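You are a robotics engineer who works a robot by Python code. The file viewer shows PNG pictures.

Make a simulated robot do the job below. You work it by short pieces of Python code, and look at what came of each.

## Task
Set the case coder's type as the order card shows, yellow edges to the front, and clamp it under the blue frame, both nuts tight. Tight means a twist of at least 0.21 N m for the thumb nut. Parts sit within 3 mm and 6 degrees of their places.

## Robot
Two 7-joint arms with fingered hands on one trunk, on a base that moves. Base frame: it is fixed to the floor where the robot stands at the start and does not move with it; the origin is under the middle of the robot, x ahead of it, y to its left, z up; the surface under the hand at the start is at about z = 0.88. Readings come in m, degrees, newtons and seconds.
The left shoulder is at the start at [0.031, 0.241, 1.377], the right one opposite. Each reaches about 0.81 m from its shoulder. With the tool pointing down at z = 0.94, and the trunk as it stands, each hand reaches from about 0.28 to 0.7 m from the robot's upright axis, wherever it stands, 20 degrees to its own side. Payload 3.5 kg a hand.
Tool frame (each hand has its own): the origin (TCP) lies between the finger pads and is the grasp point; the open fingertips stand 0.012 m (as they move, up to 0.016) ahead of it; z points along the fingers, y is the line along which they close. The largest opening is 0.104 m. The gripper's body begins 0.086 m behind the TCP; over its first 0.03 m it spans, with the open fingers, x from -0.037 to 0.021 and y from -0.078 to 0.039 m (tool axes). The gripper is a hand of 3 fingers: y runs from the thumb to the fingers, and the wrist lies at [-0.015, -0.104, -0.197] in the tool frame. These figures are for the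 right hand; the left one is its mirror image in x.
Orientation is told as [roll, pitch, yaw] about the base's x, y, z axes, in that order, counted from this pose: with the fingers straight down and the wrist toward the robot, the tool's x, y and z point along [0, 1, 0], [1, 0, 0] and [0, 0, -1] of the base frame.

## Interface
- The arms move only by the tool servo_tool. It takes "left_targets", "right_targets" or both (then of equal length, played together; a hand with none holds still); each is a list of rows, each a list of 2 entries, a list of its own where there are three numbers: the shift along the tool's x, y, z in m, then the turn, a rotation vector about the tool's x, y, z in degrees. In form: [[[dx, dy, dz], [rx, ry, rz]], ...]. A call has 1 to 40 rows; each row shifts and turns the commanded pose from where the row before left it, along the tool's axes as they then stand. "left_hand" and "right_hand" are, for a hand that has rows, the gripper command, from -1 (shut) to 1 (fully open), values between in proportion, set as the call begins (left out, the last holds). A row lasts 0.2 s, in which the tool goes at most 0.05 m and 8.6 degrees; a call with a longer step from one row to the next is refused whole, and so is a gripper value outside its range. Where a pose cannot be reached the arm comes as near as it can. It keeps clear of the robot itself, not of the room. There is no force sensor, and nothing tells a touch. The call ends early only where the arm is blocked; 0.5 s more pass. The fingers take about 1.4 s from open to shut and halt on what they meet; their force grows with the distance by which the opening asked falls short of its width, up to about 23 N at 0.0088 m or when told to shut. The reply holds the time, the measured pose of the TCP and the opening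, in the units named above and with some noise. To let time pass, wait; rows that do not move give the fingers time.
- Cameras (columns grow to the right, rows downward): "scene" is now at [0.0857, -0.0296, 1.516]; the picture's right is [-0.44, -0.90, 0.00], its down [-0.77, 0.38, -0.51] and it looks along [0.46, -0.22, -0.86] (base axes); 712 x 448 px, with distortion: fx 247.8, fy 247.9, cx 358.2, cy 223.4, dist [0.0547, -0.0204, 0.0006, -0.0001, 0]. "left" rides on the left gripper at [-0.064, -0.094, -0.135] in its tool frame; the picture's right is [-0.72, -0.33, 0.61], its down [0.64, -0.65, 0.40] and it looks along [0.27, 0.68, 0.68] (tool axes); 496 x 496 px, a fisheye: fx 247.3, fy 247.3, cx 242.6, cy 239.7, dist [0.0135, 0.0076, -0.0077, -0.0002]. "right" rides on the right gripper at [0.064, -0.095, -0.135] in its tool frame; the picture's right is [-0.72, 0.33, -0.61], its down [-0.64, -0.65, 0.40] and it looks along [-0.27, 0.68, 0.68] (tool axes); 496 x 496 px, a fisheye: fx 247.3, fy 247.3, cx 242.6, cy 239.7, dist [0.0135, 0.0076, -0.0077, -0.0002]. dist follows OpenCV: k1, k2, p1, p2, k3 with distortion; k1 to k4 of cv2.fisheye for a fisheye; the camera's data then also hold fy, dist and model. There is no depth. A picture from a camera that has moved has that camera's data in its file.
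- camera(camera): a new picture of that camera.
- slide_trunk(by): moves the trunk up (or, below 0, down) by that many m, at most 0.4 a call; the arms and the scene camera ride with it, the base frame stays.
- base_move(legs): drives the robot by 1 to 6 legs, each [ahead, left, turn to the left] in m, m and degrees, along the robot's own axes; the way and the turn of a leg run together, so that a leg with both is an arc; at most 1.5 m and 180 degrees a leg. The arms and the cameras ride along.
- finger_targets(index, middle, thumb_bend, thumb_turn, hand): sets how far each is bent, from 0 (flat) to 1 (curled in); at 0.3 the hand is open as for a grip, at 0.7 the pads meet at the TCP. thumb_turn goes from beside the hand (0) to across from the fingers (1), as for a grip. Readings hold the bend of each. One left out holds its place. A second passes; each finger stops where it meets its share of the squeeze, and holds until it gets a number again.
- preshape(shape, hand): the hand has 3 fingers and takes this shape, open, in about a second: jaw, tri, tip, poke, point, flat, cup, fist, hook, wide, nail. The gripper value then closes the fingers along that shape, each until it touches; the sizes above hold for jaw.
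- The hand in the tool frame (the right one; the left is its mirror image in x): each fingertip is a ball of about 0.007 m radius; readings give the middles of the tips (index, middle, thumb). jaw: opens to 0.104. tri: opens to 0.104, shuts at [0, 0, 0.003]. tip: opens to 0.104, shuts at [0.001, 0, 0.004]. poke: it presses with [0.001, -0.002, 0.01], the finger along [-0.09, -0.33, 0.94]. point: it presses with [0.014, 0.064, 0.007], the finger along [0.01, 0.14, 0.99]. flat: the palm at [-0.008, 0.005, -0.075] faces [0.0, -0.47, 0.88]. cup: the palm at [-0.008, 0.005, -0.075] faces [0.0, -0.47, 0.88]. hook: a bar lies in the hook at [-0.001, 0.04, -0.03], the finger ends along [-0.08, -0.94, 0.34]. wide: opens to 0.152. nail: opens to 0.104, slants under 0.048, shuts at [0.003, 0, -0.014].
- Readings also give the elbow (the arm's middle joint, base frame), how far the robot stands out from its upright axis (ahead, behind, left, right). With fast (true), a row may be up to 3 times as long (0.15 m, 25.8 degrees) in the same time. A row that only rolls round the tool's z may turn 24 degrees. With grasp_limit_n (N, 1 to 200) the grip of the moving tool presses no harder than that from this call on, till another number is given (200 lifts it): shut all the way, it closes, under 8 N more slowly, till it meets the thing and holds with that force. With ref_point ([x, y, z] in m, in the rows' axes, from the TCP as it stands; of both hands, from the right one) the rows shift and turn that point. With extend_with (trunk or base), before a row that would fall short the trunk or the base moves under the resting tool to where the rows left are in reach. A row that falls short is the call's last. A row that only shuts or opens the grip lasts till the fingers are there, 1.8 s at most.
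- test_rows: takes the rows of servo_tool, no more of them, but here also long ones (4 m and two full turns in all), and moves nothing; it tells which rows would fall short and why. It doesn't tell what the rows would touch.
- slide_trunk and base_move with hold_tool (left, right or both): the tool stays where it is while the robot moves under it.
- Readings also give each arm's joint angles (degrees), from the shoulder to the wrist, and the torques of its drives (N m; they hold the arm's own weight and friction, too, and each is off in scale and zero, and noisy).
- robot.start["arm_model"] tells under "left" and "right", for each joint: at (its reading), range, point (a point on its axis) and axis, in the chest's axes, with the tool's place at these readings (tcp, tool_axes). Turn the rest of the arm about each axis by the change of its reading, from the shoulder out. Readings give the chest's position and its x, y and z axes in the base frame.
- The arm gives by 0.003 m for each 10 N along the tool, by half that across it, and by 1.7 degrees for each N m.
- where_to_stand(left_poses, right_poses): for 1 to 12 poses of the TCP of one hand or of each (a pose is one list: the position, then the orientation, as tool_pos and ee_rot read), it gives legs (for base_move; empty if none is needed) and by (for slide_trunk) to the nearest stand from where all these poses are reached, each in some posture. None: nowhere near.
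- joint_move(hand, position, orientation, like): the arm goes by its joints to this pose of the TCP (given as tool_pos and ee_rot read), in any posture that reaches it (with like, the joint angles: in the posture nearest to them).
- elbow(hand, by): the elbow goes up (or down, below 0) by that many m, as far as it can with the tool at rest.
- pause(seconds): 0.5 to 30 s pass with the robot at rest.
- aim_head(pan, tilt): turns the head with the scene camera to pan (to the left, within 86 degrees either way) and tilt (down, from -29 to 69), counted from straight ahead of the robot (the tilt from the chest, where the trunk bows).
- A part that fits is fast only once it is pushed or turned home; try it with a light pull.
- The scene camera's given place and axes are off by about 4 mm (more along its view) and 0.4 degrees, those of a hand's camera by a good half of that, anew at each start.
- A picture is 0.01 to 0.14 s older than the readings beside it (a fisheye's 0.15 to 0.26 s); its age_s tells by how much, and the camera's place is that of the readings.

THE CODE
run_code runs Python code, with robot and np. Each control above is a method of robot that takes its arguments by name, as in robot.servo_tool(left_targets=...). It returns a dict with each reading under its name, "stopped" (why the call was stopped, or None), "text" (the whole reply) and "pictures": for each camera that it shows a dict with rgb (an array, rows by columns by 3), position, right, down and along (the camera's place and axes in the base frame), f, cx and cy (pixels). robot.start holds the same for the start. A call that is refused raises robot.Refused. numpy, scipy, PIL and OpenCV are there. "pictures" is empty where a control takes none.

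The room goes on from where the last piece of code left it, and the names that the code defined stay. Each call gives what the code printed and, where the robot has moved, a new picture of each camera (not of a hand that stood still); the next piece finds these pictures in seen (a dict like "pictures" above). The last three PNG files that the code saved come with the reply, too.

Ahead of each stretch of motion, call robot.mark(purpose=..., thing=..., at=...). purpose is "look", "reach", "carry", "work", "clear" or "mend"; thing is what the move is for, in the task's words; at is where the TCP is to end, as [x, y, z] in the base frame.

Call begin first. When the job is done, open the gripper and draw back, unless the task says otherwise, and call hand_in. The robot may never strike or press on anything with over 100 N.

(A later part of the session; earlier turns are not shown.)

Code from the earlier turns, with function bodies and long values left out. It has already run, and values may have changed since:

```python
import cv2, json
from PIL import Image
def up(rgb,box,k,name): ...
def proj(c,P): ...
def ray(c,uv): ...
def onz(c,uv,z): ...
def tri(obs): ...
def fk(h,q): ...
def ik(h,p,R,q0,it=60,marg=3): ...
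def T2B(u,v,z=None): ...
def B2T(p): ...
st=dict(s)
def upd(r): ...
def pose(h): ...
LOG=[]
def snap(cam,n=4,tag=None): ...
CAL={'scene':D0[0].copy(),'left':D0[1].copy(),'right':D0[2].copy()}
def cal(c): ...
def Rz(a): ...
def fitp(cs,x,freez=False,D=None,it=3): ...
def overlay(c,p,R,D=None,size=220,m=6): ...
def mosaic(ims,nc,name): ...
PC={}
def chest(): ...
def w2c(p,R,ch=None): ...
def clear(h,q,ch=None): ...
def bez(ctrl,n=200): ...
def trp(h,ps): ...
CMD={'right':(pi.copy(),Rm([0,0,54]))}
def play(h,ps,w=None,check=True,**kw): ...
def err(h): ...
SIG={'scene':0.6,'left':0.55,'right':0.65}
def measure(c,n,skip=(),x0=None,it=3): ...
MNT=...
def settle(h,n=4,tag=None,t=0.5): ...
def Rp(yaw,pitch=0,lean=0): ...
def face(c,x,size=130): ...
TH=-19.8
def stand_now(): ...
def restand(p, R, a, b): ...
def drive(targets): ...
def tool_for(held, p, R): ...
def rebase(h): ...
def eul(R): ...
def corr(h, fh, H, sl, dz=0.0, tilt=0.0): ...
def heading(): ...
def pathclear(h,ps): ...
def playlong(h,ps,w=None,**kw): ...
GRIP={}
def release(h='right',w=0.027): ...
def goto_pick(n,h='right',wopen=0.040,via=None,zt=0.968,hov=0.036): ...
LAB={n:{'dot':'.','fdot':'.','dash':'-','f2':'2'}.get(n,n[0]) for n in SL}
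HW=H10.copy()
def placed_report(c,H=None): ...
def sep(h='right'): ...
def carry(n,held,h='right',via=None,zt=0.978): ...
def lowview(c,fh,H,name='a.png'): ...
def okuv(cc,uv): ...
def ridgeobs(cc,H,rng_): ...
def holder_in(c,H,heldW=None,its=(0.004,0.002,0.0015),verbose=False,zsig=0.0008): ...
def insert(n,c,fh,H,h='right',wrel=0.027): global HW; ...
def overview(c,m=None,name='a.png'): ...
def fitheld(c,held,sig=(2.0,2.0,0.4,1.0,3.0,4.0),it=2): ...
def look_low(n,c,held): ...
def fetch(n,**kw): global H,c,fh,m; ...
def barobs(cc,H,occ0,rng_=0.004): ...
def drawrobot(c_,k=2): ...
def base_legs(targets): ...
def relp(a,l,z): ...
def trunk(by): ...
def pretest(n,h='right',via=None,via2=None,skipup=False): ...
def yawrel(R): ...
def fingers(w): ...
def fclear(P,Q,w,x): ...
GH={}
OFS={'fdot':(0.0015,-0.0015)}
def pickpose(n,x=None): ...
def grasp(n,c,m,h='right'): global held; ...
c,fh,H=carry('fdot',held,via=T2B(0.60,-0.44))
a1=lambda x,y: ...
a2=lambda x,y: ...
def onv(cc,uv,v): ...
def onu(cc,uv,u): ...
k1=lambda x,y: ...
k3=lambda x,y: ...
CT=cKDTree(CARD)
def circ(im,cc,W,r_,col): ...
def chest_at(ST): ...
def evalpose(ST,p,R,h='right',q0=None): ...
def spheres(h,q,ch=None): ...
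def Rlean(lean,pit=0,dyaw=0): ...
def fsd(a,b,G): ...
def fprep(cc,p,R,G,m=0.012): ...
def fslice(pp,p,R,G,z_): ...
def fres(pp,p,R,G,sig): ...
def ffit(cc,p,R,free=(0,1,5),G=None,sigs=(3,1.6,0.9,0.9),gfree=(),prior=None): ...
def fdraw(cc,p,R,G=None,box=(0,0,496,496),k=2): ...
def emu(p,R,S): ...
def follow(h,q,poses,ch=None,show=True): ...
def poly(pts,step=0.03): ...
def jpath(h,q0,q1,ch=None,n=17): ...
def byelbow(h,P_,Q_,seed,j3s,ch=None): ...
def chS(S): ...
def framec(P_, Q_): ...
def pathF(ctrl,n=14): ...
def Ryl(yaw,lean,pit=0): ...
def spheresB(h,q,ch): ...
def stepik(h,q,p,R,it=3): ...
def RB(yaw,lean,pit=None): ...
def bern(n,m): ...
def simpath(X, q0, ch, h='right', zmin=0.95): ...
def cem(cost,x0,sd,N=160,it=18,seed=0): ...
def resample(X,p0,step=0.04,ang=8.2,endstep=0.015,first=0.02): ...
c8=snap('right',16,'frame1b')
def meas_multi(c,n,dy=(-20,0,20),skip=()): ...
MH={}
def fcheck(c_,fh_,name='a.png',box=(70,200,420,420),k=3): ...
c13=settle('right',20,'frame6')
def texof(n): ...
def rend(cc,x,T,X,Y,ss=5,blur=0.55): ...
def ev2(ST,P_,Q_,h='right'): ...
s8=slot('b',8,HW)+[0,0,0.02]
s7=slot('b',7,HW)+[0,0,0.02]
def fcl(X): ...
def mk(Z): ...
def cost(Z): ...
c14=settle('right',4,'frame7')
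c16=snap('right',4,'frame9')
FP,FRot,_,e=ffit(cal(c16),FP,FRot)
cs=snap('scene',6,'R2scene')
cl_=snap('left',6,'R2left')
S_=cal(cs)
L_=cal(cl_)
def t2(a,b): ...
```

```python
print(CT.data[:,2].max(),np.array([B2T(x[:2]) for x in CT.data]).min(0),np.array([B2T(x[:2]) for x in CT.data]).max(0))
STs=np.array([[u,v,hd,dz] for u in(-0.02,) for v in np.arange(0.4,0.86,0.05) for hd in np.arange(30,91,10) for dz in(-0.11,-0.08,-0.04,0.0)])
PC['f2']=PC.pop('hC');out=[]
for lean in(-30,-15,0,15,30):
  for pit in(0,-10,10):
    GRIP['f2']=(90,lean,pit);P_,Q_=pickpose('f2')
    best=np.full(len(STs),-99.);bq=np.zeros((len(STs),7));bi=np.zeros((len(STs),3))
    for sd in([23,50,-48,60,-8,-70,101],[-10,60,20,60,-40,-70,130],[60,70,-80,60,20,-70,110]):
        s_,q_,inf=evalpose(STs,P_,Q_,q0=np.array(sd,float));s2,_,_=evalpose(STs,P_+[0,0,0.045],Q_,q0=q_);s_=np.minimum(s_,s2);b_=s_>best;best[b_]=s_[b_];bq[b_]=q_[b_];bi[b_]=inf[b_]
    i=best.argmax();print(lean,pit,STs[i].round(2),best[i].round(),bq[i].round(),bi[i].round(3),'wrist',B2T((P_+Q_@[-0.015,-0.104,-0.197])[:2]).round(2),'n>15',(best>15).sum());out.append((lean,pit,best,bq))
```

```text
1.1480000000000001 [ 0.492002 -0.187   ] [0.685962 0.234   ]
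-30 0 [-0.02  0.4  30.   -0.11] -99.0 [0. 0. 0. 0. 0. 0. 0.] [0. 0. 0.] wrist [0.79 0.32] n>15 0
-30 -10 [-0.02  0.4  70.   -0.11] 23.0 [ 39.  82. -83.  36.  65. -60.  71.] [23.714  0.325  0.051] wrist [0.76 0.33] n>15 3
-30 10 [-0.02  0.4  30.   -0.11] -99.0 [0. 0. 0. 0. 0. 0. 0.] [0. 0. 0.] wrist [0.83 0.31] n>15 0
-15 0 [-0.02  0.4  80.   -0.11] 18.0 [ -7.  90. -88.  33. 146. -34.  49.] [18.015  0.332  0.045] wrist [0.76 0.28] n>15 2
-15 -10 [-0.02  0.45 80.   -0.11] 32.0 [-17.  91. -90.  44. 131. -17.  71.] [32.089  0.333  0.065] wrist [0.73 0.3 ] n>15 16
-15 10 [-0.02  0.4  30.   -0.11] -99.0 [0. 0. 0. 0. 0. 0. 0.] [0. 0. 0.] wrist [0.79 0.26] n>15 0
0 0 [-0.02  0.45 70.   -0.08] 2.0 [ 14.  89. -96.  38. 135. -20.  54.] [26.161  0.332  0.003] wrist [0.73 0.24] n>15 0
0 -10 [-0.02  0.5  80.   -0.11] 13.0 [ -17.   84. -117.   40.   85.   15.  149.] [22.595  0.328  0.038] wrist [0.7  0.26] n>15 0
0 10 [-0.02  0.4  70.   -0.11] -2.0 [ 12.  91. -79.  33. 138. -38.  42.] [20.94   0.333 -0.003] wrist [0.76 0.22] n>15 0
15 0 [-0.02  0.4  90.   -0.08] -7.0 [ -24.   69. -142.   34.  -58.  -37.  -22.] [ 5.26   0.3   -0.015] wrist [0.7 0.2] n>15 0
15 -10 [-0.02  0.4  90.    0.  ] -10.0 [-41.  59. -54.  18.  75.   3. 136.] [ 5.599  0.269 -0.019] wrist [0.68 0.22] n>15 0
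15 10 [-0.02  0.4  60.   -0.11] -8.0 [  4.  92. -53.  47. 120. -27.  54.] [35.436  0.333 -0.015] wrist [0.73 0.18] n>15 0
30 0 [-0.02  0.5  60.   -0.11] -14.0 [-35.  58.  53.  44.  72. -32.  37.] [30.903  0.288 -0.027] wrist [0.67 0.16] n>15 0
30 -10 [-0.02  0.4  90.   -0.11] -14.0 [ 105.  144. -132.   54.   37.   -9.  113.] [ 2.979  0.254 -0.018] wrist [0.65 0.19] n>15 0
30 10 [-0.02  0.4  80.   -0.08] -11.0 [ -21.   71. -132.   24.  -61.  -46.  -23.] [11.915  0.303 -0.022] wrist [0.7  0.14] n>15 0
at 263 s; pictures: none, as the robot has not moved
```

```python
up(cl_['rgb'],(370,160,496,335),7,'a.png')
im=np.array(Image.open('a.png').convert('RGB'));print(im.shape)
def dl(im,cc,W,box,k,col):
    uv=proj(cc,np.array(W));uv=uv[uv[:,0]>-900];cv2.polylines(im,[(((uv+.5-box[:2])*k-.5)*16).astype(np.int32)],False,col,1,cv2.LINE_AA,4)
t=np.linspace(0,6.283,100);b0=np.array(st['robot x, y, heading'][:2]);box=np.array([370,160])
for z_,col in((0.02,(255,0,0)),(0.12,(0,255,0)),(0.22,(0,0,255))): dl(im,L_,np.c_[b0[0]+.24*np.cos(t),b0[1]+.24*np.sin(t),0*t+z_],box,7,col)
Image.fromarray(im).save('a.png')
for nm,b in(('our',(787,657)),('nb',(718,722))): print(nm,B2T(onz(L_,(100+b[0]/2.4-.3,b[1]/2.4-.3),0.005)[:2]))
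print('nb scene',B2T(onz(S_,(1185/4,90+978/4),0.005)[:2]))
for c_ in LOG:
    if c_['cam']=='left' and c_ is not cl_: last=c_
print(last['position'],last.get('tag'))
print([B2T(onz(cal(last),(x/2-.25,y/2-.25),0.005)[:2]).round(3) for x,y in[(667,458),(738,455)]])
```

```text
(1225, 882, 3)
our [0.21575785 0.22716563]
nb [0.22271746 0.4310824 ]
nb scene [0.2146731  0.41477892]
[-0.3672  0.0759  1.1745] None
[array([0.22 , 0.425]), array([0.218, 0.222])]
at 263 s; pictures: a.png
```

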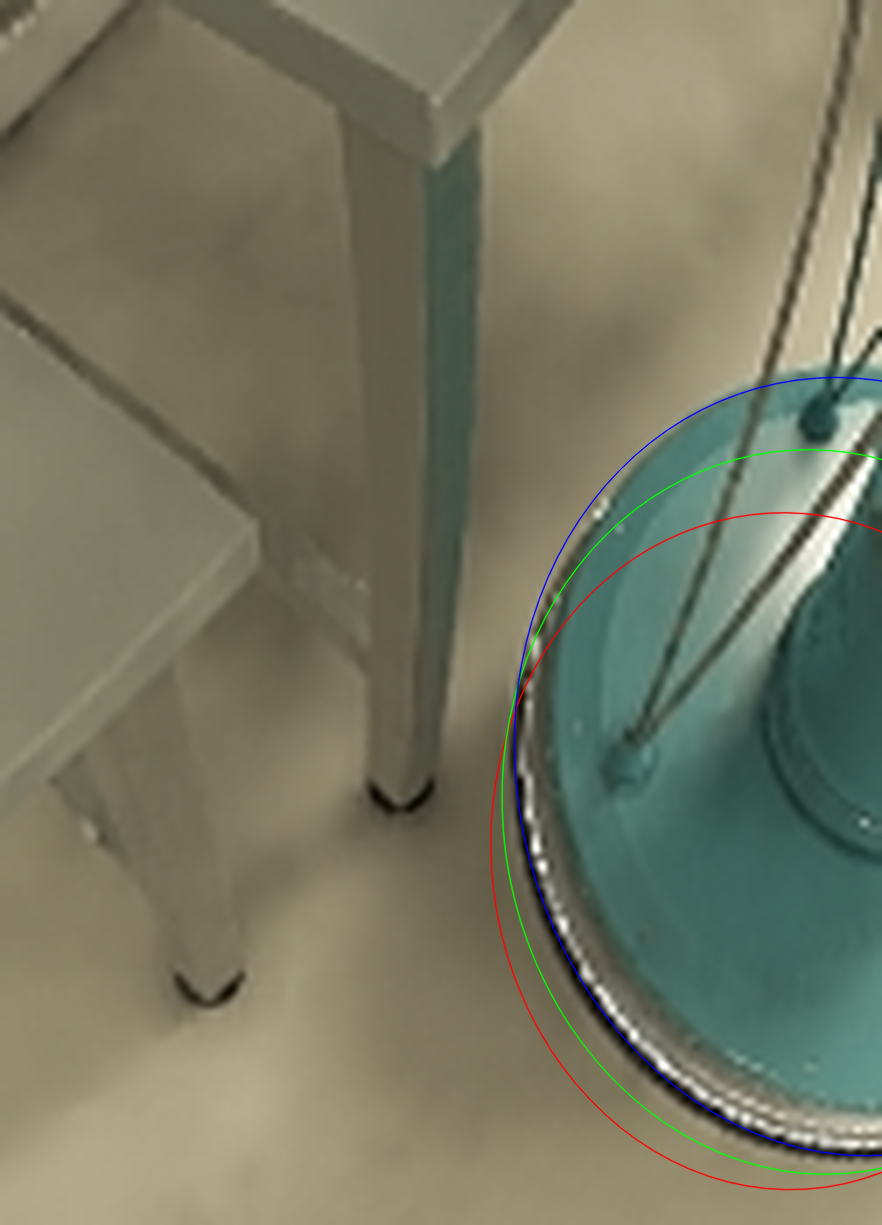

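```python
LEGS=[(0.233,0.212),(0.235,0.42)]
def legclear(u,v): return min(np.hypot(max(0,abs(u-a)-0.021),max(0,abs(v-b)-0.021)) for a,b in LEGS)-0.24
def umax(v,m=0.016):
    for u in np.arange(-0.012,-0.08,-0.001):
        if legclear(u,v)>=m: return u
for h,hds,sds in(('right',np.arange(50,101,10),([23,50,-48,60,-8,-70,101],[-10,60,20,60,-40,-70,130],[60,70,-80,60,20,-70,110])),('left',np.arange(-100,-39,10),([40,45,-51,60,47,-43,0],[20,50,-20,60,20,-60,20]))):
  STs=np.array([[umax(v),v,hd,dz] for v in(0.25,0.315,0.37,0.42,0.48,0.54,0.6) for hd in hds for dz in(-0.26,-0.19,-0.12,-0.06)])
  for lean,pit in[(-20,0),(-12,0),(-6,0),(0,0),(10,0),(-12,-5)]:
    GRIP['f2']=(90,lean,pit);P_,Q_=pickpose('f2')
    best=np.full(len(STs),-99.);bq=np.zeros((len(STs),7));bi=np.zeros((len(STs),3))
    for sd in sds:
        s_,q_,inf=evalpose(STs,P_,Q_,h,q0=np.array(sd,float));s2,_,_=evalpose(STs,P_+[0,0,0.045],Q_,h,q0=q_);s_=np.minimum(s_,s2);b_=s_>best;best[b_]=s_[b_];bq[b_]=q_[b_];bi[b_]=inf[b_]
    for i in np.argsort(-best)[:2]: print(h,lean,pit,STs[i].round(3),best[i].round(),bq[i].round(),bi[i].round(3),'n>15',(best>15).sum())
```

```text
right -20 0 [-0.031  0.315 90.    -0.26 ] 19.0 [-36.  68. 113.  35. -11. -84.  25.] [22.98   0.319  0.041] n>15 4
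right -20 0 [-0.041  0.37  80.    -0.26 ] 19.0 [-26.  74.  91.  32.  -1. -82.  27.] [20.295  0.328  0.041] n>15 4
right -12 0 [-0.023  0.54  60.    -0.26 ] 17.0 [-22.  81.  63.  33.  31. -72.  28.] [20.887  0.332  0.036] n>15 1
right -12 0 [-0.042  0.42  80.    -0.26 ] 14.0 [  65.  110. -107.   29.  106.  -54.   39.] [17.198  0.323  0.032] n>15 1
right -6 0 [-0.04  0.48 70.   -0.26] 13.0 [-26.  73.  96.  34.  11. -74.  22.] [22.119  0.327  0.026] n>15 0
right -6 0 [-0.042  0.42  80.    -0.26 ] 12.0 [-37.  67. 115.  36.   3. -76.  22.] [24.122  0.319  0.026] n>15 0
right 0 0 [-0.023  0.54  70.    -0.26 ] 6.0 [-43.  72. 121.  26.  15. -67.  13.] [14.255  0.325  0.024] n>15 0
right 0 0 [-0.023  0.54  70.    -0.19 ] 5.0 [-38.  68.  97.  22.  27. -57.  19.] [10.45   0.321  0.018] n>15 0
right 10 0 [-0.031  0.315 90.    -0.26 ] -1.0 [ -14.  105. -129.   60.   85.   41.  161.] [11.22   0.327  0.004] n>15 0
right 10 0 [-0.042  0.42  80.    -0.19 ] -1.0 [ -21.   96. -115.   45.   80.   34.  162.] [10.368  0.333 -0.002] n>15 0
right -12 -5 [-0.023  0.54  70.    -0.26 ] 25.0 [-30.  68. 103.  38.   4. -70.  17.] [25.658  0.321  0.057] n>15 15
right -12 -5 [-0.012  0.6   60.    -0.26 ] 22.0 [-24.  74.  81.  35.  18. -67.  20.] [23.26   0.328  0.055] n>15 15
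left -20 0 [ -0.031   0.315 -70.     -0.26 ] 24.0 [ 37.  80.  -5.  37.  96. -67. -17.] [24.581  0.328  0.06 ] n>15 2
left -20 0 [ -0.031   0.315 -80.     -0.26 ] 21.0 [-19.  77.  67.  34.  83. -74. -22.] [21.668  0.33   0.06 ] n>15 2
left -12 0 [ -0.031   0.315 -70.     -0.26 ] 28.0 [ 31.  90. -24.  48. 110. -55. -11.] [35.922  0.332  0.063] n>15 16
left -12 0 [ -0.031   0.315 -70.     -0.19 ] 28.0 [ 30.  80. -21.  41. 103. -51. -16.] [29.046  0.326  0.063] n>15 16
left -6 0 [ -0.031   0.315 -70.     -0.26 ] 25.0 [ 32.  93. -29.  54. 105. -51.  -6.] [42.428  0.332  0.065] n>15 31
left -6 0 [ -0.031   0.315 -70.     -0.19 ] 25.0 [ 27.  84. -26.  49. 100. -46.  -9.] [36.849  0.329  0.065] n>15 31
left 0 0 [ -0.031   0.315 -70.     -0.26 ] 22.0 [ 30.  95. -30.  60.  98. -49.   1.] [47.931  0.332  0.055] n>15 35
left 0 0 [ -0.042   0.42  -80.     -0.19 ] 22.0 [ 33.  81. -25.  41.  86. -48.  -2.] [29.237  0.327  0.051] n>15 35
left 10 0 [ -0.023   0.54  -90.     -0.26 ] 12.0 [-18.  97.  10.  45.  88. -49.  14.] [32.855  0.329  0.032] n>15 0
left 10 0 [ -0.023   0.54  -90.     -0.19 ] 12.0 [ 40.  77. -25.  38.  60. -52.  10.] [25.835  0.323  0.03 ] n>15 0
left -12 -5 [ -0.042   0.42  -80.     -0.19 ] 26.0 [ 20.  85. -26.  38. 119. -39. -15.] [26.203  0.33   0.066] n>15 42
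left -12 -5 [ -0.023   0.54  -90.     -0.26 ] 26.0 [ 46.  95. -52.  41. 117. -42.  -2.] [28.874  0.333  0.066] n>15 42
at 263 s; pictures: none, as the robot has not moved
```

```python
STs=np.array([[u,v,hd,dz] for u in(-0.015,-0.05,-0.085) for v in np.arange(-0.4,-0.04,0.05) for hd in np.arange(0,51,10) for dz in(-0.11,-0.07,-0.03,0.02)])
E={}
for ln in(0,-8): E['b8',ln]=ev2(STs,s8,Ryl(-90,ln),'left')
E['1r']=ev2(STs,PC['1r'][:3]+[0,0,0.02],Rp(PC['1r'][3]+180));E['b7']=ev2(STs,s7,Ryl(0,0))
E['fp']=ev2(STs,np.r_[HW[:2],0.925],Ryl(90,0));E['fg']=ev2(STs,np.r_[FP[:2],0.9],Ryl(53.5,0))
E['nA']=np.max([ev2(STs,np.r_[T2B(0.366,-0.05),0.895],Ryl(y,0)) for y in(60,120)],0);E['nB']=np.max([ev2(STs,np.r_[T2B(0.555,-0.27),0.895],Ryl(y,0)) for y in(30,90)],0)
for nm,v in(('sA',-0.143),('sB',-0.359)):
    for y in(0,90,180): E[nm,y]=evalpose(STs,np.r_[T2B(0.313,v),0.93],Ryl(y,0))[0]
for y in(0,-90,-180): E['sAL',y]=evalpose(STs,np.r_[T2B(0.313,-0.143),0.93],Ryl(y,0),'left')[0]
sc_=np.min([E['b8',0],E['1r'],E['b7'],E['fp'],E['fg'],E['nB']],0)
for i in np.argsort(-sc_)[:10]: print(STs[i].round(3),round(sc_[i]),{(k if isinstance(k,str) else k[0]+'/'+str(k[1])):int(v[i]) for k,v in E.items()})
print(MNT,SIG)
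```

```text
[-0.015 -0.25  10.    -0.03 ] 10 {'b8/0': 23, 'b8/-8': 20, '1r': 9, 'b7': 14, 'fp': 24, 'fg': 20, 'nA': 21, 'nB': 24, 'sA/0': -18, 'sA/90': 27, 'sA/180': 16, 'sB/0': 10, 'sB/90': 25, 'sB/180': 28, 'sAL/0': 10, 'sAL/-90': 41, 'sAL/-180': 22}
[-0.015 -0.2   10.    -0.03 ] 9 {'b8/0': 14, 'b8/-8': 10, '1r': 23, 'b7': 9, 'fp': 20, 'fg': 12, 'nA': 24, 'nB': 24, 'sA/0': -17, 'sA/90': 29, 'sA/180': 27, 'sB/0': 7, 'sB/90': 25, 'sB/180': 28, 'sAL/0': 1, 'sAL/-90': 41, 'sAL/-180': 20}
[-0.015 -0.25  10.    -0.07 ] 8 {'b8/0': 24, 'b8/-8': 22, '1r': 23, 'b7': 8, 'fp': 18, 'fg': 26, 'nA': 22, 'nB': 24, 'sA/0': -23, 'sA/90': 25, 'sA/180': 20, 'sB/0': 3, 'sB/90': 17, 'sB/180': 27, 'sAL/0': 8, 'sAL/-90': 35, 'sAL/-180': 21}
[-0.015 -0.35  30.     0.02 ] 8 {'b8/0': 9, 'b8/-8': -99, '1r': 17, 'b7': 7, 'fp': 28, 'fg': 26, 'nA': 20, 'nB': 24, 'sA/0': -1, 'sA/90': 38, 'sA/180': 15, 'sB/0': 2, 'sB/90': 25, 'sB/180': 37, 'sAL/0': 30, 'sAL/-90': 35, 'sAL/-180': -99}
[-0.015 -0.25  20.    -0.03 ] 8 {'b8/0': 11, 'b8/-8': 6, '1r': 23, 'b7': 7, 'fp': 15, 'fg': 26, 'nA': 24, 'nB': 23, 'sA/0': -20, 'sA/90': 27, 'sA/180': 30, 'sB/0': 5, 'sB/90': 18, 'sB/180': 32, 'sAL/0': 10, 'sAL/-90': 41, 'sAL/-180': 13}
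[-0.015 -0.3   30.    -0.03 ] 7 {'b8/0': 7, 'b8/-8': -99, '1r': 23, 'b7': 7, 'fp': 12, 'fg': 26, 'nA': 24, 'nB': 23, 'sA/0': -20, 'sA/90': 30, 'sA/180': 32, 'sB/0': 5, 'sB/90': 12, 'sB/180': 35, 'sAL/0': 17, 'sAL/-90': 36, 'sAL/-180': 3}
[-0.05 -0.35 30.   -0.03] 7 {'b8/0': 7, 'b8/-8': -99, '1r': 23, 'b7': 11, 'fp': 24, 'fg': 26, 'nA': 24, 'nB': 24, 'sA/0': 4, 'sA/90': 41, 'sA/180': 21, 'sB/0': 13, 'sB/90': 20, 'sB/180': 33, 'sAL/0': 38, 'sAL/-90': 34, 'sAL/-180': -99}
[-0.015 -0.25  20.     0.02 ] 7 {'b8/0': 6, 'b8/-8': -99, '1r': 18, 'b7': 17, 'fp': 25, 'fg': 20, 'nA': 24, 'nB': 23, 'sA/0': -11, 'sA/90': 29, 'sA/180': 26, 'sB/0': 12, 'sB/90': 28, 'sB/180': 34, 'sAL/0': 12, 'sAL/-90': 39, 'sAL/-180': 4}
[-0.05 -0.3  20.   -0.07] 6 {'b8/0': 17, 'b8/-8': 12, '1r': 23, 'b7': 5, 'fp': 21, 'fg': 26, 'nA': 24, 'nB': 24, 'sA/0': -9, 'sA/90': 41, 'sA/180': 21, 'sB/0': 5, 'sB/90': 17, 'sB/180': 28, 'sAL/0': 27, 'sAL/-90': 41, 'sAL/-180': 13}
[-0.05 -0.25 20.   -0.07] 5 {'b8/0': 8, 'b8/-8': 3, '1r': 23, 'b7': 5, 'fp': 16, 'fg': 26, 'nA': 24, 'nB': 24, 'sA/0': -16, 'sA/90': 33, 'sA/180': 27, 'sB/0': 1, 'sB/90': 17, 'sB/180': 28, 'sAL/0': 25, 'sAL/-90': 40, 'sAL/-180': 9}
{'right': (array([ 0.0641, -0.0947, -0.1343]), array([[-0.7192302 , -0.64079088, -0.26850505],
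       [ 0.32573067, -0.65235851,  0.68434487],
       [-0.61368351,  0.40474117,  0.67792119]])), 'left': (array([-0.0641, -0.0947, -0.1343]), array([[-0.7192302 ,  0.64079088,  0.26850505],
       [-0.32573067, -0.65235851,  0.68434487],
       [ 0.61368351,  0.40474117,  0.67792119]]))} {'scene': 0.6, 'left': 0.55, 'right': 0.65}
at 263 s; pictures: none, as the robot has not moved
```

```python
GRIP['f2']=(90,0,0);OFS['f2']=(0,0);GH['f2']=0.0235;LAB['f2']='2'
P_,Q_=pickpose('f2');print(B2T(P_[:2]),P_[2],np.abs(Ryl(-37,0)-Q_).max())
qL=np.array(st['left_joint angles'],float);print(qL)
for S3 in([-0.042,0.315,-70],[-0.042,0.315,-62],[-0.042,0.315,-78]):
  for dz in(-0.12,-0.17,-0.22):
    chH=chS(S3+[0.058]);chL=chS(S3+[dz]);Pl,Ql=restand(*pose('left'),np.array(S3),stand_now()) if False else (None,None)
    pc,Qc,_,_=fk('left',qL);Pl=chH[1]@pc+chH[0];x0=np.r_[B2T(Pl[:2]),Pl[2],S3[2]-32,0,0];drop=(0.058-dz)*0.99
    xm=np.array([0.80,0.30,0.975+drop,-37,0,0]);X1=bez([x0,[0.55,0.30,1.19,-70,0,0],[0.70,0.36,xm[2],-45,0,0],xm],24)[None];r1=simpath(X1,qL,chH,'left')
    q=r1['q'][0];cl=9
    for t in np.linspace(0,1,8):
        ct=chS(S3+[0.058+(dz-0.058)*t]);q,ok=ik('left',*w2c(np.r_[T2B(xm[0],xm[1]),xm[2]-drop*t],Ryl(-37,0),ct),q,marg=1);cl=min(cl,clear('left',q,ct)[0])
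    X2=np.vstack([bez([[0.80,0.30,0.975,-37,0,0],[0.823,0.2,0.97,-37,0,0],[0.823,0.191,0.941,-37,0,0]],8),[[0.823,0.191,0.92,-37,0,0],[0.823,0.191,0.905,-37,0,0]]])[None];r2=simpath(X2,q,chL,'left')
    print(S3,dz,x0.round(2),'leg1',r1['cl'].round(3),r1['mg'].round(),r1['er'].round(3),r1['q'].round(),'| down',cl,'| in',r2['cl'].round(3),r2['mg'].round(),r2['er'].round(3),r2['q'].round())
cb=[c_ for c_ in LOG if c_.get('tag')=='lowdot'][-1];up(cb['rgb'],(80,0,440,230),4,'a.png')
```

```text
[0.823 0.191] 0.9123508384122356 6.661338147750939e-16
[-11.8  54.8  33.1 113.9  79.4 -84.3 -25.8]
[-0.042, 0.315, -70] -0.12 [   0.49    0.14    1.2  -102.      0.      0.  ] leg1 [0.034] [26.] [0.] [[ -1.  63.  38.  55.  57. -65. -18.]] | down 0.056 | in [0.011] [30.] [0.] [[ 36.  59.   8.  32.  55. -52. -22.]]
[-0.042, 0.315, -70] -0.17 [   0.49    0.14    1.2  -102.      0.      0.  ] leg1 [0.034] [25.] [0.] [[ -6.  69.  41.  58.  62. -68. -14.]] | down 0.056 | in [0.011] [42.] [0.] [[ 27.  69.   1.  45.  67. -55. -11.]]
[-0.042, 0.315, -70] -0.22 [   0.49    0.14    1.2  -102.      0.      0.  ] leg1 [0.034] [23.] [0.] [[-12.  75.  45.  58.  67. -71. -11.]] | down 0.057 | in [0.011] [35.] [0.] [[-31.  97.  16.  52. 114. -38.  -7.]]
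[-0.042, 0.315, -62] -0.12 [  0.51   0.22   1.2  -94.     0.     0.  ] leg1 [0.034] [30.] [0.] [[ 28.  62.   9.  48.  55. -63. -18.]] | down 0.056 | in [0.011] [5.] [0.003] [[ 67.  48.  -7.   7.  47. -45. -33.]]
[-0.042, 0.315, -62] -0.17 [  0.51   0.22   1.2  -94.     0.     0.  ] leg1 [0.034] [29.] [0.] [[ 30.  68.   3.  51.  61. -66. -13.]] | down 0.056 | in [0.011] [34.] [0.] [[ 54.  57. -13.  36.  54. -57. -15.]]
[-0.042, 0.315, -62] -0.22 [  0.51   0.22   1.2  -94.     0.     0.  ] leg1 [0.034] [28.] [0.001] [[ 40.  74. -10.  52.  67. -68. -10.]] | down 0.057 | in [0.011] [8.] [0.041] [[-58. 114.  28.  45. 135. -34. -13.]]
[-0.042, 0.315, -78] -0.12 [   0.46    0.07    1.2  -110.      0.      0.  ] leg1 [0.034] [23.] [0.] [[-19.  58.  65.  57.  54. -69. -22.]] | down 0.056 | in [0.011] [36.] [0.] [[  9.  63.  32.  38.  59. -53. -22.]]
[-0.042, 0.315, -78] -0.17 [   0.46    0.07    1.2  -110.      0.      0.  ] leg1 [0.034] [22.] [0.] [[-24.  62.  70.  60.  56. -74. -19.]] | down 0.056 | in [0.011] [38.] [0.] [[ -6.  68.  39.  48.  66. -57. -14.]]
[-0.042, 0.315, -78] -0.22 [   0.46    0.07    1.2  -110.      0.      0.  ] leg1 [0.034] [20.] [0.] [[-28.  67.  75.  61.  58. -78. -16.]] | down 0.057 | in [0.011] [32.] [0.] [[-21.  73.  51.  53.  70. -61. -10.]]
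at 263 s; pictures: a.png
```

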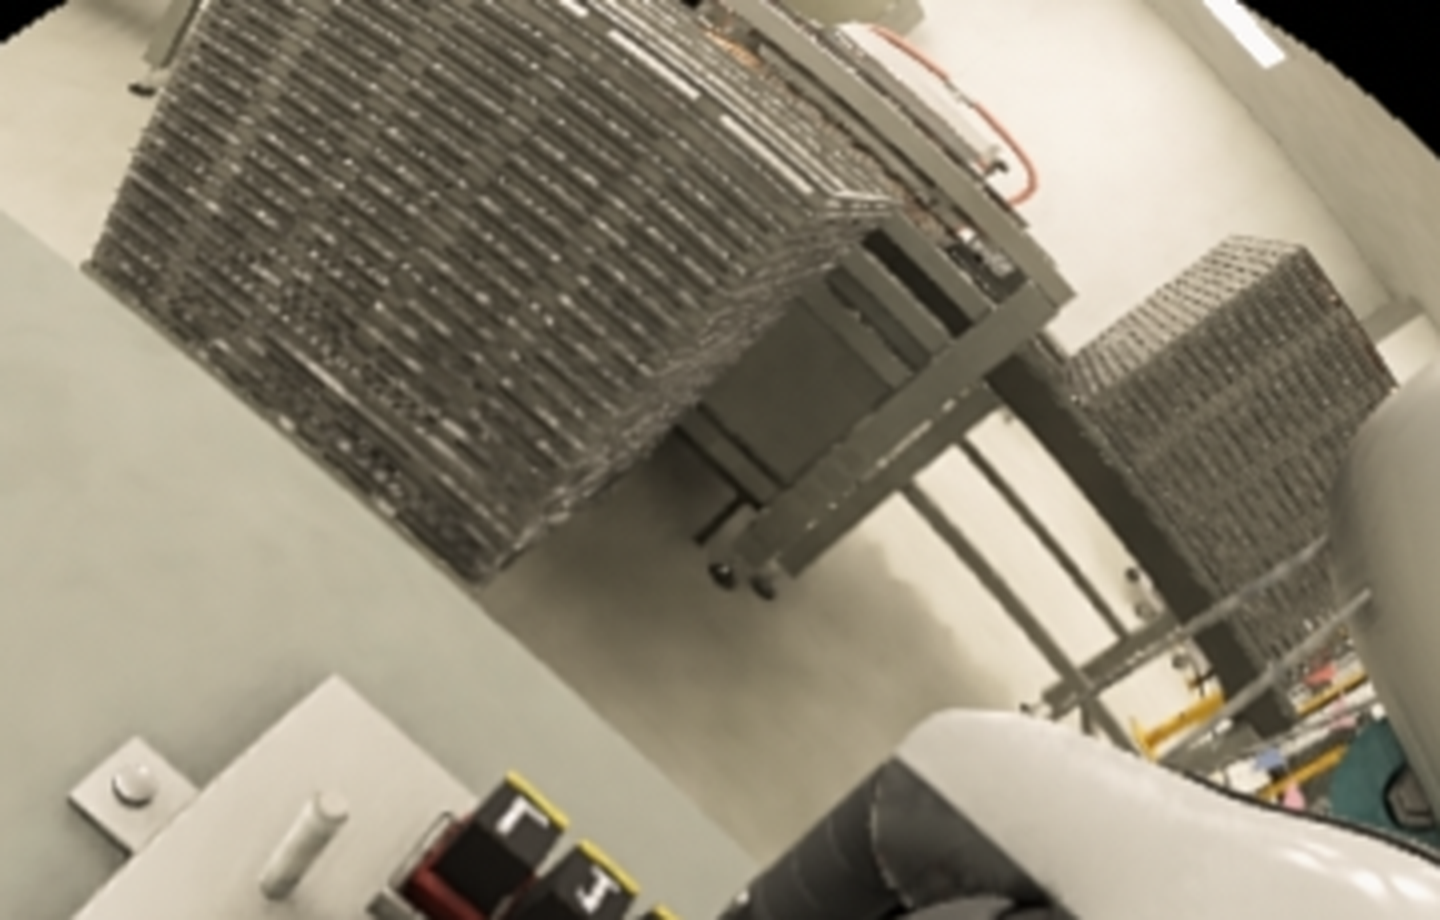

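```python
cc=cal(cb);print([B2T(onz(cc,(80+x/4,y/4),0.01)[:2]).round(2) for x,y in[(485,582),(722,580),(765,592),(1030,712),(88,268)]])
def vline(obs):
    A=[];b=[]
    for cc,uvs in obs:
        for uv in uvs:
            d=ray(cc,uv)[0];n=np.array([-d[1],d[0]]);n/=np.linalg.norm(n);A.append(n);b.append(n@np.asarray(cc['position'])[:2])
    x=np.linalg.lstsq(np.array(A),np.array(b),rcond=None)[0];return B2T(x).round(3),((np.array(A)@x-b)*1e3).round(1)
print(vline([(S_,[(852/4-.4,90+232/4-.4),(699/4-.4,90+2/4-.4)]),(L_,[(100+258/2.4-.3,468/2.4-.3),(100+2/2.4,282/2.4)]),(cal(c13),[(55,268),(3,200)]),(cal(c8),[(57,270),(2,191)])]))
print(vline([(S_,[(481,130),(543,6)]),(cal(c14),[(174,203),(112,48)]),(cal(c16),[(208,273),(118,70)])]))
```

```text
[array([-1.07, -0.52]), array([-1.75, -0.17]), array([-1.88, -0.06]), array([-2.85,  1.01]), array([-1.03, -1.57])]
(array([0.903, 0.742]), array([ -0.9,   0.5,  -1.5,   1.8,   0.2, -10.2,   5.1,   5.2]))
(array([ 0.899, -0.403]), array([ 2.9, -3.1,  0.1, -2.6,  4.2, -1.7]))
at 263 s; pictures: none, as the robot has not moved
```

```python
cp,cR=CMD['right']
robot.mark(purpose='clear',thing='type 7',at=np.r_[cp[:2],1.08].tolist())
ps=[(np.r_[cp[:2],z_],cR) for z_ in(cp[2]+0.012,cp[2]+0.032,cp[2]+0.065,cp[2]+0.105,cp[2]+0.14,1.08)];print(trp('right',ps))
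play('right',ps)
cH=settle('right',6,'above6');print(cH['q'])
P_,Q_=pickpose('f2');robot.mark(purpose='reach',thing='type 2',at=P_.tolist())
drive([[-0.042,0.315,-72.]]);rebase('right');rebase('left');print(legclear(*stand_now()[:2]),B2T(pose('left')[0][:2]),pose('left')[0][2],st['left_joint angles'])
up(cH['rgb'],(60,150,400,450),3.5,'a.png')
```

```text
right hand would fall short: row 5, 6 (row 5: joint 4 at its end (1 is at the shoulder); short by 0.018 m and 0.0 degrees; the last pose is in reach with the trunk moved by 0.05 m; with extend_with the robot looks for a place from which the rows are in reach)
Traceback (most recent call last):
  File "code138", line 4, in <module>
    play('right',ps)
    ~~~~^^^^^^^^^^^^
  File "code24", line 11, in play
    if 'every row is in reach' not in t: raise RuntimeError(t)
                                         ^^^^^^^^^^^^^^^^^^^^^
RuntimeError: right hand would fall short: row 5, 6 (row 5: joint 4 at its end (1 is at the shoulder); short by 0.017 m and 0.0 degrees; the last pose is in reach with the trunk moved by 0.05 m; with extend_with the robot looks for a place from which the rows are in reach)
right fingertips at the last pose, as now bent (base frame): [[0.283, -0.287, 1.076], [0.258, -0.287, 1.128], [0.242, -0.274, 1.078]]
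at 263 s; pictures: scene
```

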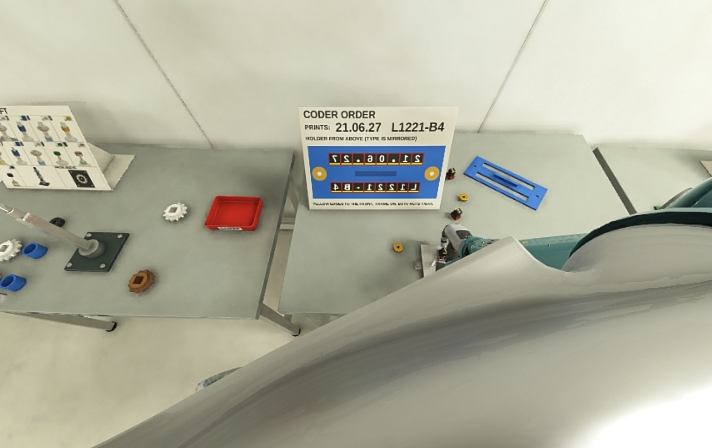

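```python
cp,cR=CMD['right'];Pp=relp(0.36,-0.36,1.08)
robot.mark(purpose='clear',thing='type 7',at=Pp.tolist())
C=bez([np.r_[cp[:2],0.955],np.r_[cp[:2],1.03],Pp],60);ps=[(cp+[0,0,0.012],cR),(np.r_[cp[:2],0.955],cR)]+[(x,cR) for x in poly(C,0.04)];print(trp('right',ps),pathclear('right',ps))
playlong('right',ps)
P_,Q_=pickpose('f2');robot.mark(purpose='reach',thing='type 2',at=P_.tolist())
drive([[-0.042,0.315,-72.]]);rebase('right');rebase('left');print(legclear(*stand_now()[:2]),B2T(pose('left')[0][:2]),pose('left')[0][2],st['left_joint angles'],st['right_joint angles'])
```

```text
every row is in reach (0.102, 'fing', 'cam-trunk', 0.104)
legs [[-0.13, 0.282, -100.1]] now [ -0.0491   0.3116 -71.5   ] stands out [0.424, 0.24, 0.577, 0.59]
0.03263050754420743 [0.48353848 0.12147428] 1.1876 [-11.8, 54.8, 33.1, 113.9, 79.4, -84.3, -25.8] [6.8, 68.5, -31.6, 130.4, 21.0, -78.6, 81.4]
at 269 s; pictures: scene, right, left
```

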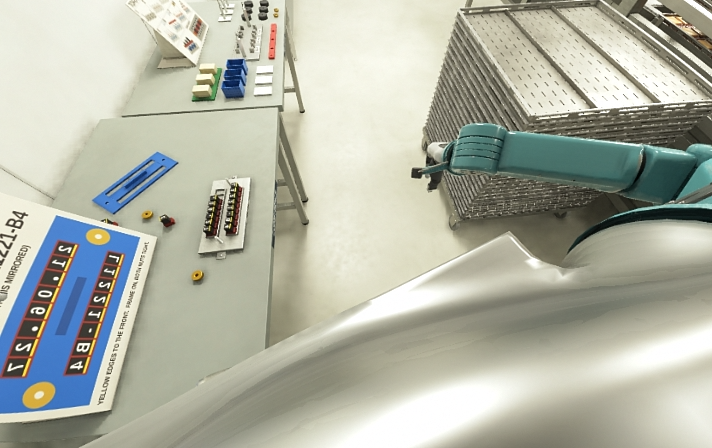

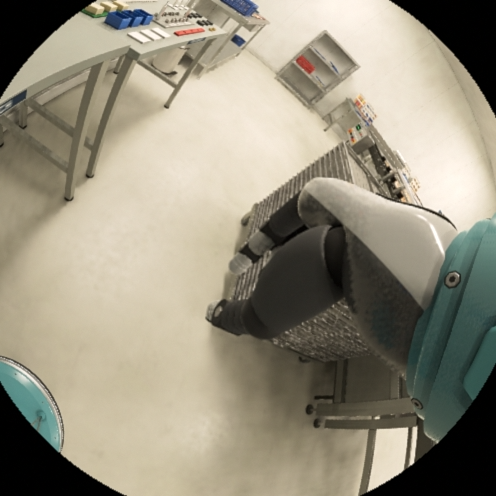

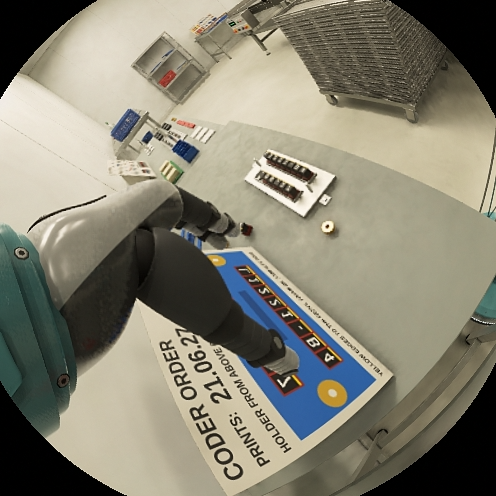

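```python
Sn=list(stand_now());chH=chest();cp,cR=CMD['left'];yl=np.degrees(np.arctan2(cR[1,1],cR[0,1]))-TH;print(yl,eul(Ryl(yl,0).T@cR),chH[0],chS(Sn+[0.058])[0])
qL=np.array(st['left_joint angles']);dz=-0.165;drop=0.058-dz;chL=chS(Sn+[dz])
x0=np.r_[B2T(cp[:2]),cp[2],yl,0,0];xm=np.array([0.80,0.30,0.975+drop,-37,0,0])
X1=bez([x0,[0.57,0.27,1.2,-75,0,0],[0.70,0.34,xm[2],-45,0,0],xm],200);r1=simpath(X1[None,::8],qL,chH,'left');print({k:r1[k].round(3) for k in('q','cl','mg','er','sf')})
ps1=resample(X1,cp,endstep=0.02);print(len(ps1),trp('left',ps1),pathclear('left',ps1))
X2=np.vstack([bez([[0.80,0.30,0.975,-37,0,0],[0.823,0.2,0.97,-37,0,0],[0.823,0.191,0.948,-37,0,0]],6),[[0.823,0.191,0.93,-37,0,0],[0.823,0.191,0.905,-37,0,0]]])
ps2=[(np.r_[T2B(x[0],x[1]),x[2]],Ryl(*x[3:])) for x in X2];follow('left',r1['q'][0],ps2,chL)
print(trp('left',ps1+[emu(P_,Q_,Sn+[dz]) for P_,Q_ in ps2]))
```

```text
-103.39999999999999 [ 0.2  0.  -0. ] [0.0627 0.3037 1.4325] [0.05937677 0.30877626 1.43882   ]
{'q': array([[-12.926,  65.694,  52.869,  61.829,  59.386, -72.079, -15.597]]), 'cl': array([0.045]), 'mg': array([24.652]), 'er': array([0.]), 'sf': array([0.285])}
11 every row is in reach (0.049, 'fing', 'cam-trunk', 0.427)
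[0.8   0.3   0.975] True [-13.  66.  59.  60.  61. -73. -18.] (np.float64(0.06), 'hand4') elbow [0.46 0.44 1.1 ]
[0.808 0.264 0.972] True [ -7.  70.  47.  57.  64. -68. -15.] (np.float64(0.038), 'hand4') elbow [0.47 0.42 1.12]
[0.815 0.235 0.968] True [ -0.  73.  33.  53.  68. -64. -12.] (np.float64(0.034), 'hand4') elbow [0.48 0.41 1.13]
[0.819 0.213 0.963] True [ 10.  75.  18.  50.  71. -60. -11.] (np.float64(0.039), 'hand4') elbow [0.49 0.39 1.14]
[0.822 0.198 0.956] True [ 21.  75.   8.  47.  70. -59. -11.] (np.float64(0.043), 'fore6') elbow [0.49 0.38 1.14]
[0.823 0.191 0.948] True [ 25.  73.   4.  45.  69. -59. -11.] (np.float64(0.037), 'fore6') elbow [0.49 0.37 1.13]
[0.823 0.191 0.93 ] True [ 25.  72.   4.  44.  68. -57. -12.] (np.float64(0.038), 'fore5') elbow [0.49 0.37 1.13]
[0.823 0.191 0.905] True [ 26.  69.   3.  41.  68. -54. -15.] (np.float64(0.038), 'fore5') elbow [0.49 0.36 1.12]
every row is in reach
at 269 s; pictures: scene
```

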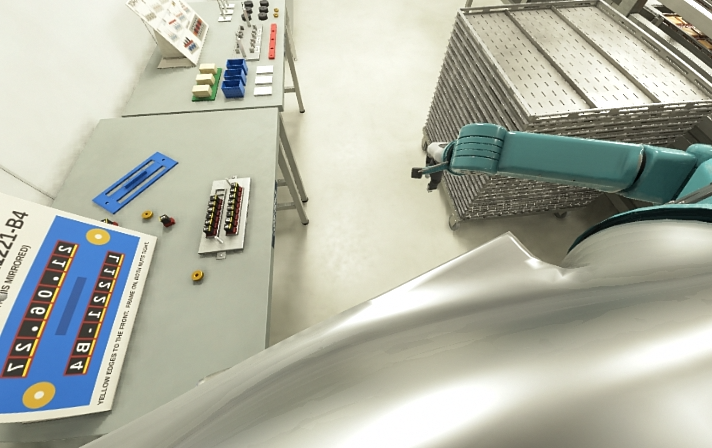

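```python
upd(robot.preshape(shape='tip',hand='left'))
playlong('left',ps1,w=0.034)
cL0=settle('left',6,'Lhigh');print(err('left'),cL0['q'],cL0['tips'])
trunk(-drop);print(B2T(pose('left')[0][:2]),pose('left')[0][2],st['left_joint angles'],clear('left',np.array(st['left_joint angles'])))
cL1=settle('left',8,'Lstage')
ims=[];fs=[]
for k in('f2','hA','hB'):
    m_=measure(cL1,k);print(k,B2T(m_['x'][:2]).round(4),round(m_['x'][3]-TH,1),round(m_['e'],1));MH[k]=m_
    ims.append(overlay(m_['cc'],m_['x'][:3],Rz(m_['x'][3]),size=300));fs.append(face(cL1,m_['x'],300))
mosaic(ims+fs,3,'a.png')
```

```text
(array([1.9, 2.5, 1.4]), array([ 0.08,  0.05, -0.1 ])) [-8.9, 67.8, 48.6, 57.0, 59.7, -70.7, -16.5] [[-0.0005  0.024   0.0037]
 [ 0.0091 -0.0045 -0.0473]
 [ 0.0004 -0.0255  0.0025]]
chest [0.0635, 0.2653, 1.2101] [-0.0215, -0.9921, -0.1239] [-0.304, 0.45]
[0.79973707 0.3030153 ] 0.9766 [0.9, 60.9, 61.9, 62.2, 48.5, -80.2, -23.2] (np.float64(0.063), 'hand4', 'wall', np.float64(0.043))
f2 [0.8221 0.2013] 230.5 8.6
hA [0.747  0.1971] 189.6 9.9
hB [0.8057 0.1514] 221.5 8.8
at 277 s; pictures: scene, right, left, a.png
```

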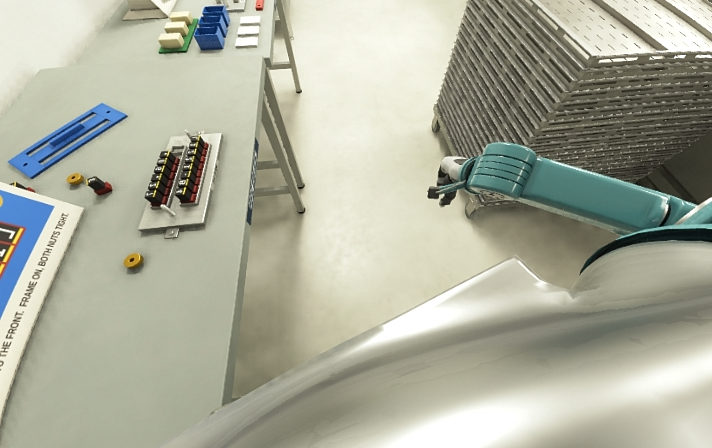

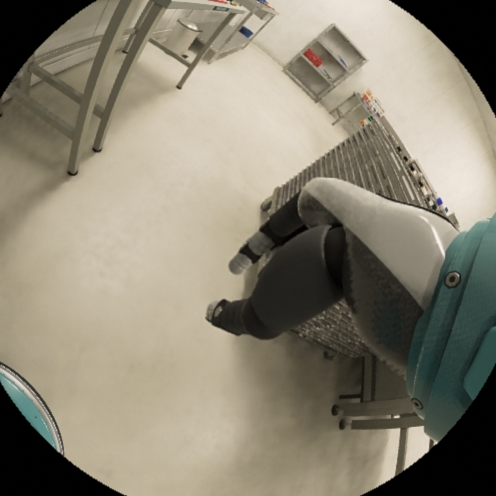

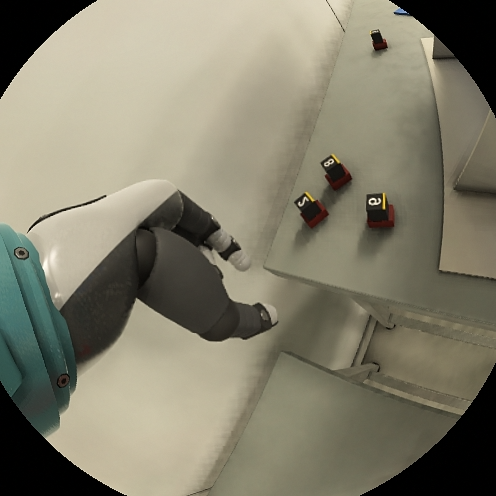

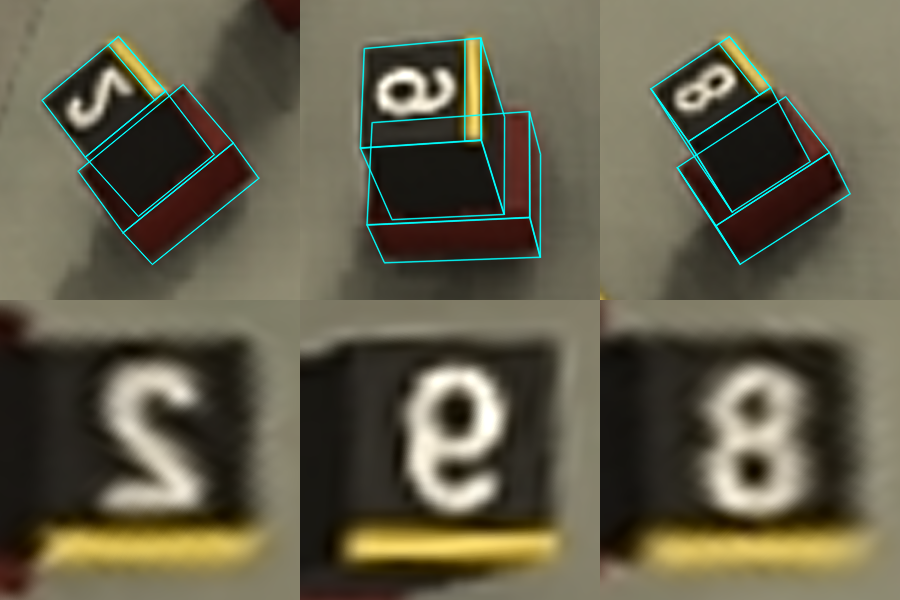

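```python
for k in MH: PC[k]=MH[k]['x']
cR_=[c_ for c_ in LOG if c_.get('tag')=='hover6'][-1];print(cR_['tips'],cL1['tips'])
Y,X=np.mgrid[0:496,0:496].astype(np.float32);Rm_=cv2.remap(cR_['rgb'],2*242.6-X,Y,cv2.INTER_CUBIC)
def tipuv(c_,i): return proj(cal(c_),c_['tp']+c_['tR']@c_['tips'][i]).ravel()
ims=[]
for i in(0,2):
    a=tipuv(cR_,i);a[0]=2*242.6-a[0];b=tipuv(cL1,i);print(i,a.round(1),b.round(1))
    for im_,uv in((Rm_,a),(cL1['rgb'],b)):
        k=9;M_=np.array([[k,0,200-uv[0]*k],[0,k,200-uv[1]*k]],float);w_=cv2.warpAffine(np.clip(im_.astype(float)**0.7*5.2,0,255).astype(np.uint8),M_,(400,400),flags=cv2.INTER_CUBIC);cv2.circle(w_,(200,200),int(247*0.007/0.185*k),(0,255,255),1);cv2.drawMarker(w_,(200,200),(255,0,0));ims.append(w_)
mosaic(ims,2,'a.png')
e1=cv2.Canny(cv2.resize(Rm_[160:460,0:300],None,fx=3,fy=3,interpolation=cv2.INTER_CUBIC),30,70);v_=cv2.resize(cL1['rgb'][160:460,0:300],None,fx=3,fy=3,interpolation=cv2.INTER_CUBIC);v_[e1>0]=[255,0,255];Image.fromarray(v_).save('b.png')
```

```text
[[ 0.0001  0.0241  0.004 ]
 [-0.0093 -0.0041 -0.0469]
 [ 0.0007 -0.0252  0.003 ]] [[-0.0005  0.024   0.0037]
 [ 0.0091 -0.0045 -0.0473]
 [ 0.0004 -0.0255  0.0025]]
0 [248.9 263.8] [242.1 262.2]
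2 [274.1 315.9] [264.3 315.1]
at 277 s; pictures: a.png, b.png
```

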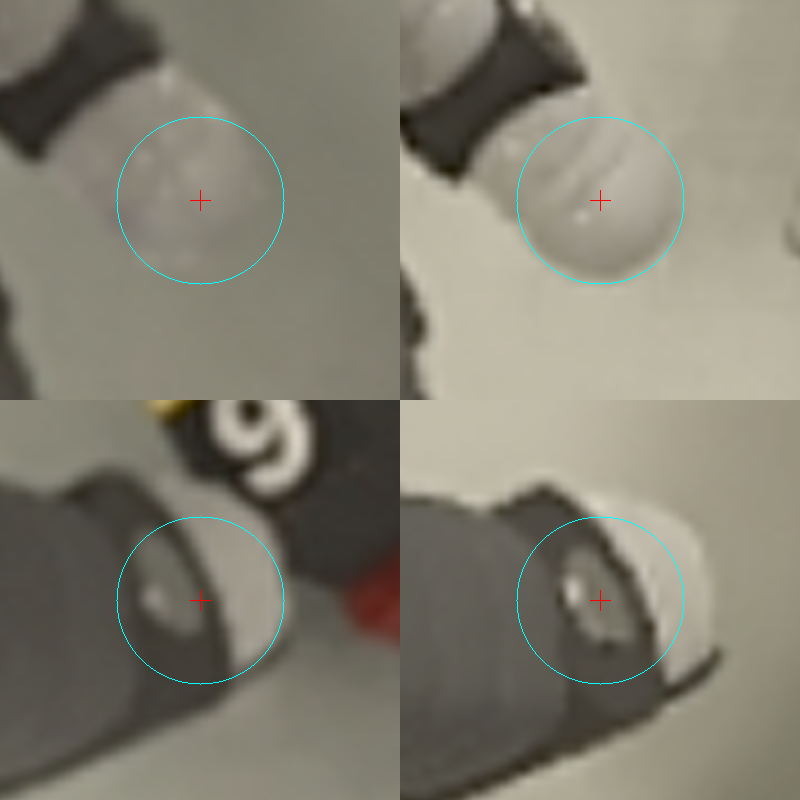

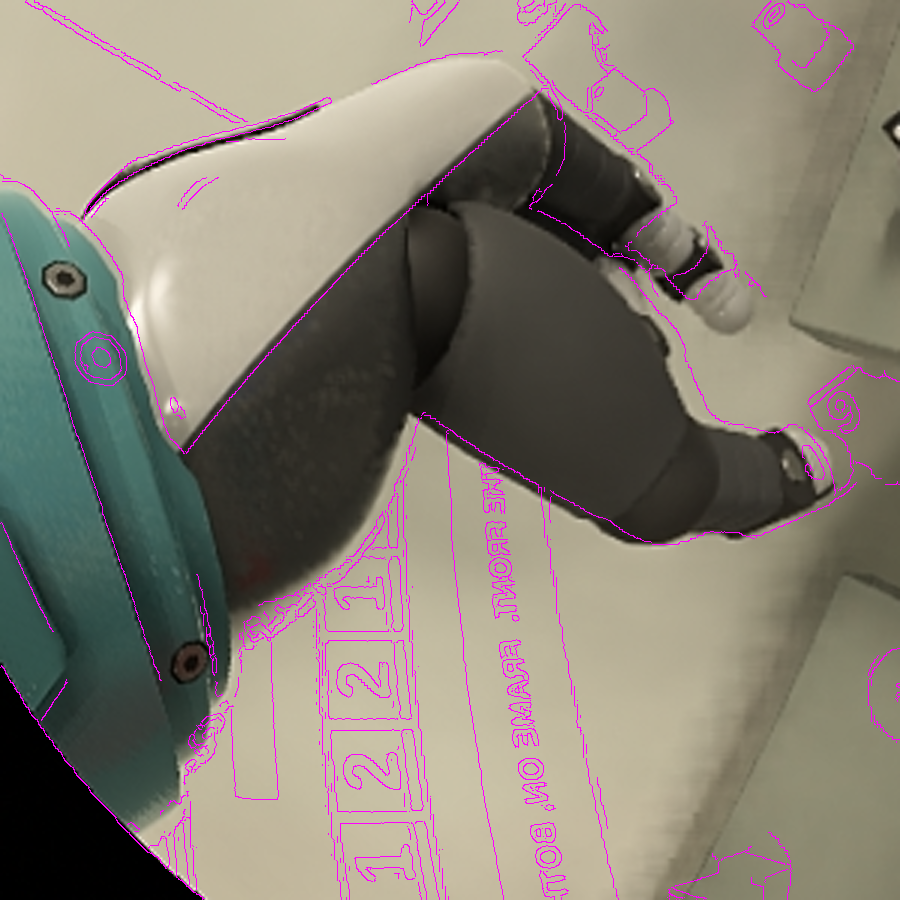

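```python
CAL['left']=CAL['left']+[-0.0015,-0.0007,0,0,0,0]
for k in('f2','hA','hB'): PC[k]=measure(cL1,k)['x']
c,m=goto_pick('f2',h='left',wopen=0.034,zt=0.97)
mosaic([overlay(m['cc'],m['x'][:3],Rz(m['x'][3]),size=400,m=12),face(c,m['x'],400)],2,'a.png')
x2,e2=fitp([measure(cL1,'f2')['cc'],m['cc']],m['x'],freez=True);print('two views',(x2-m['x'])*[1e3,1e3,1e3,1],e2)
```

```text
f2 rows 5 (0.037, 'hand4', 'cam-trunk', 0.609) seen-map [-1.1 -1.4  0.   0.6] e 4.0 err [ 0.8 -1.9 -1.6] q [27.0, 64.8, 26.2, 46.3, 50.9, -67.5, -19.7]
two views [ 2.61874122 -0.98865647 -3.56801225 -0.94079303] 4.7639340541786455
at 279 s; pictures: scene, left, a.png
```

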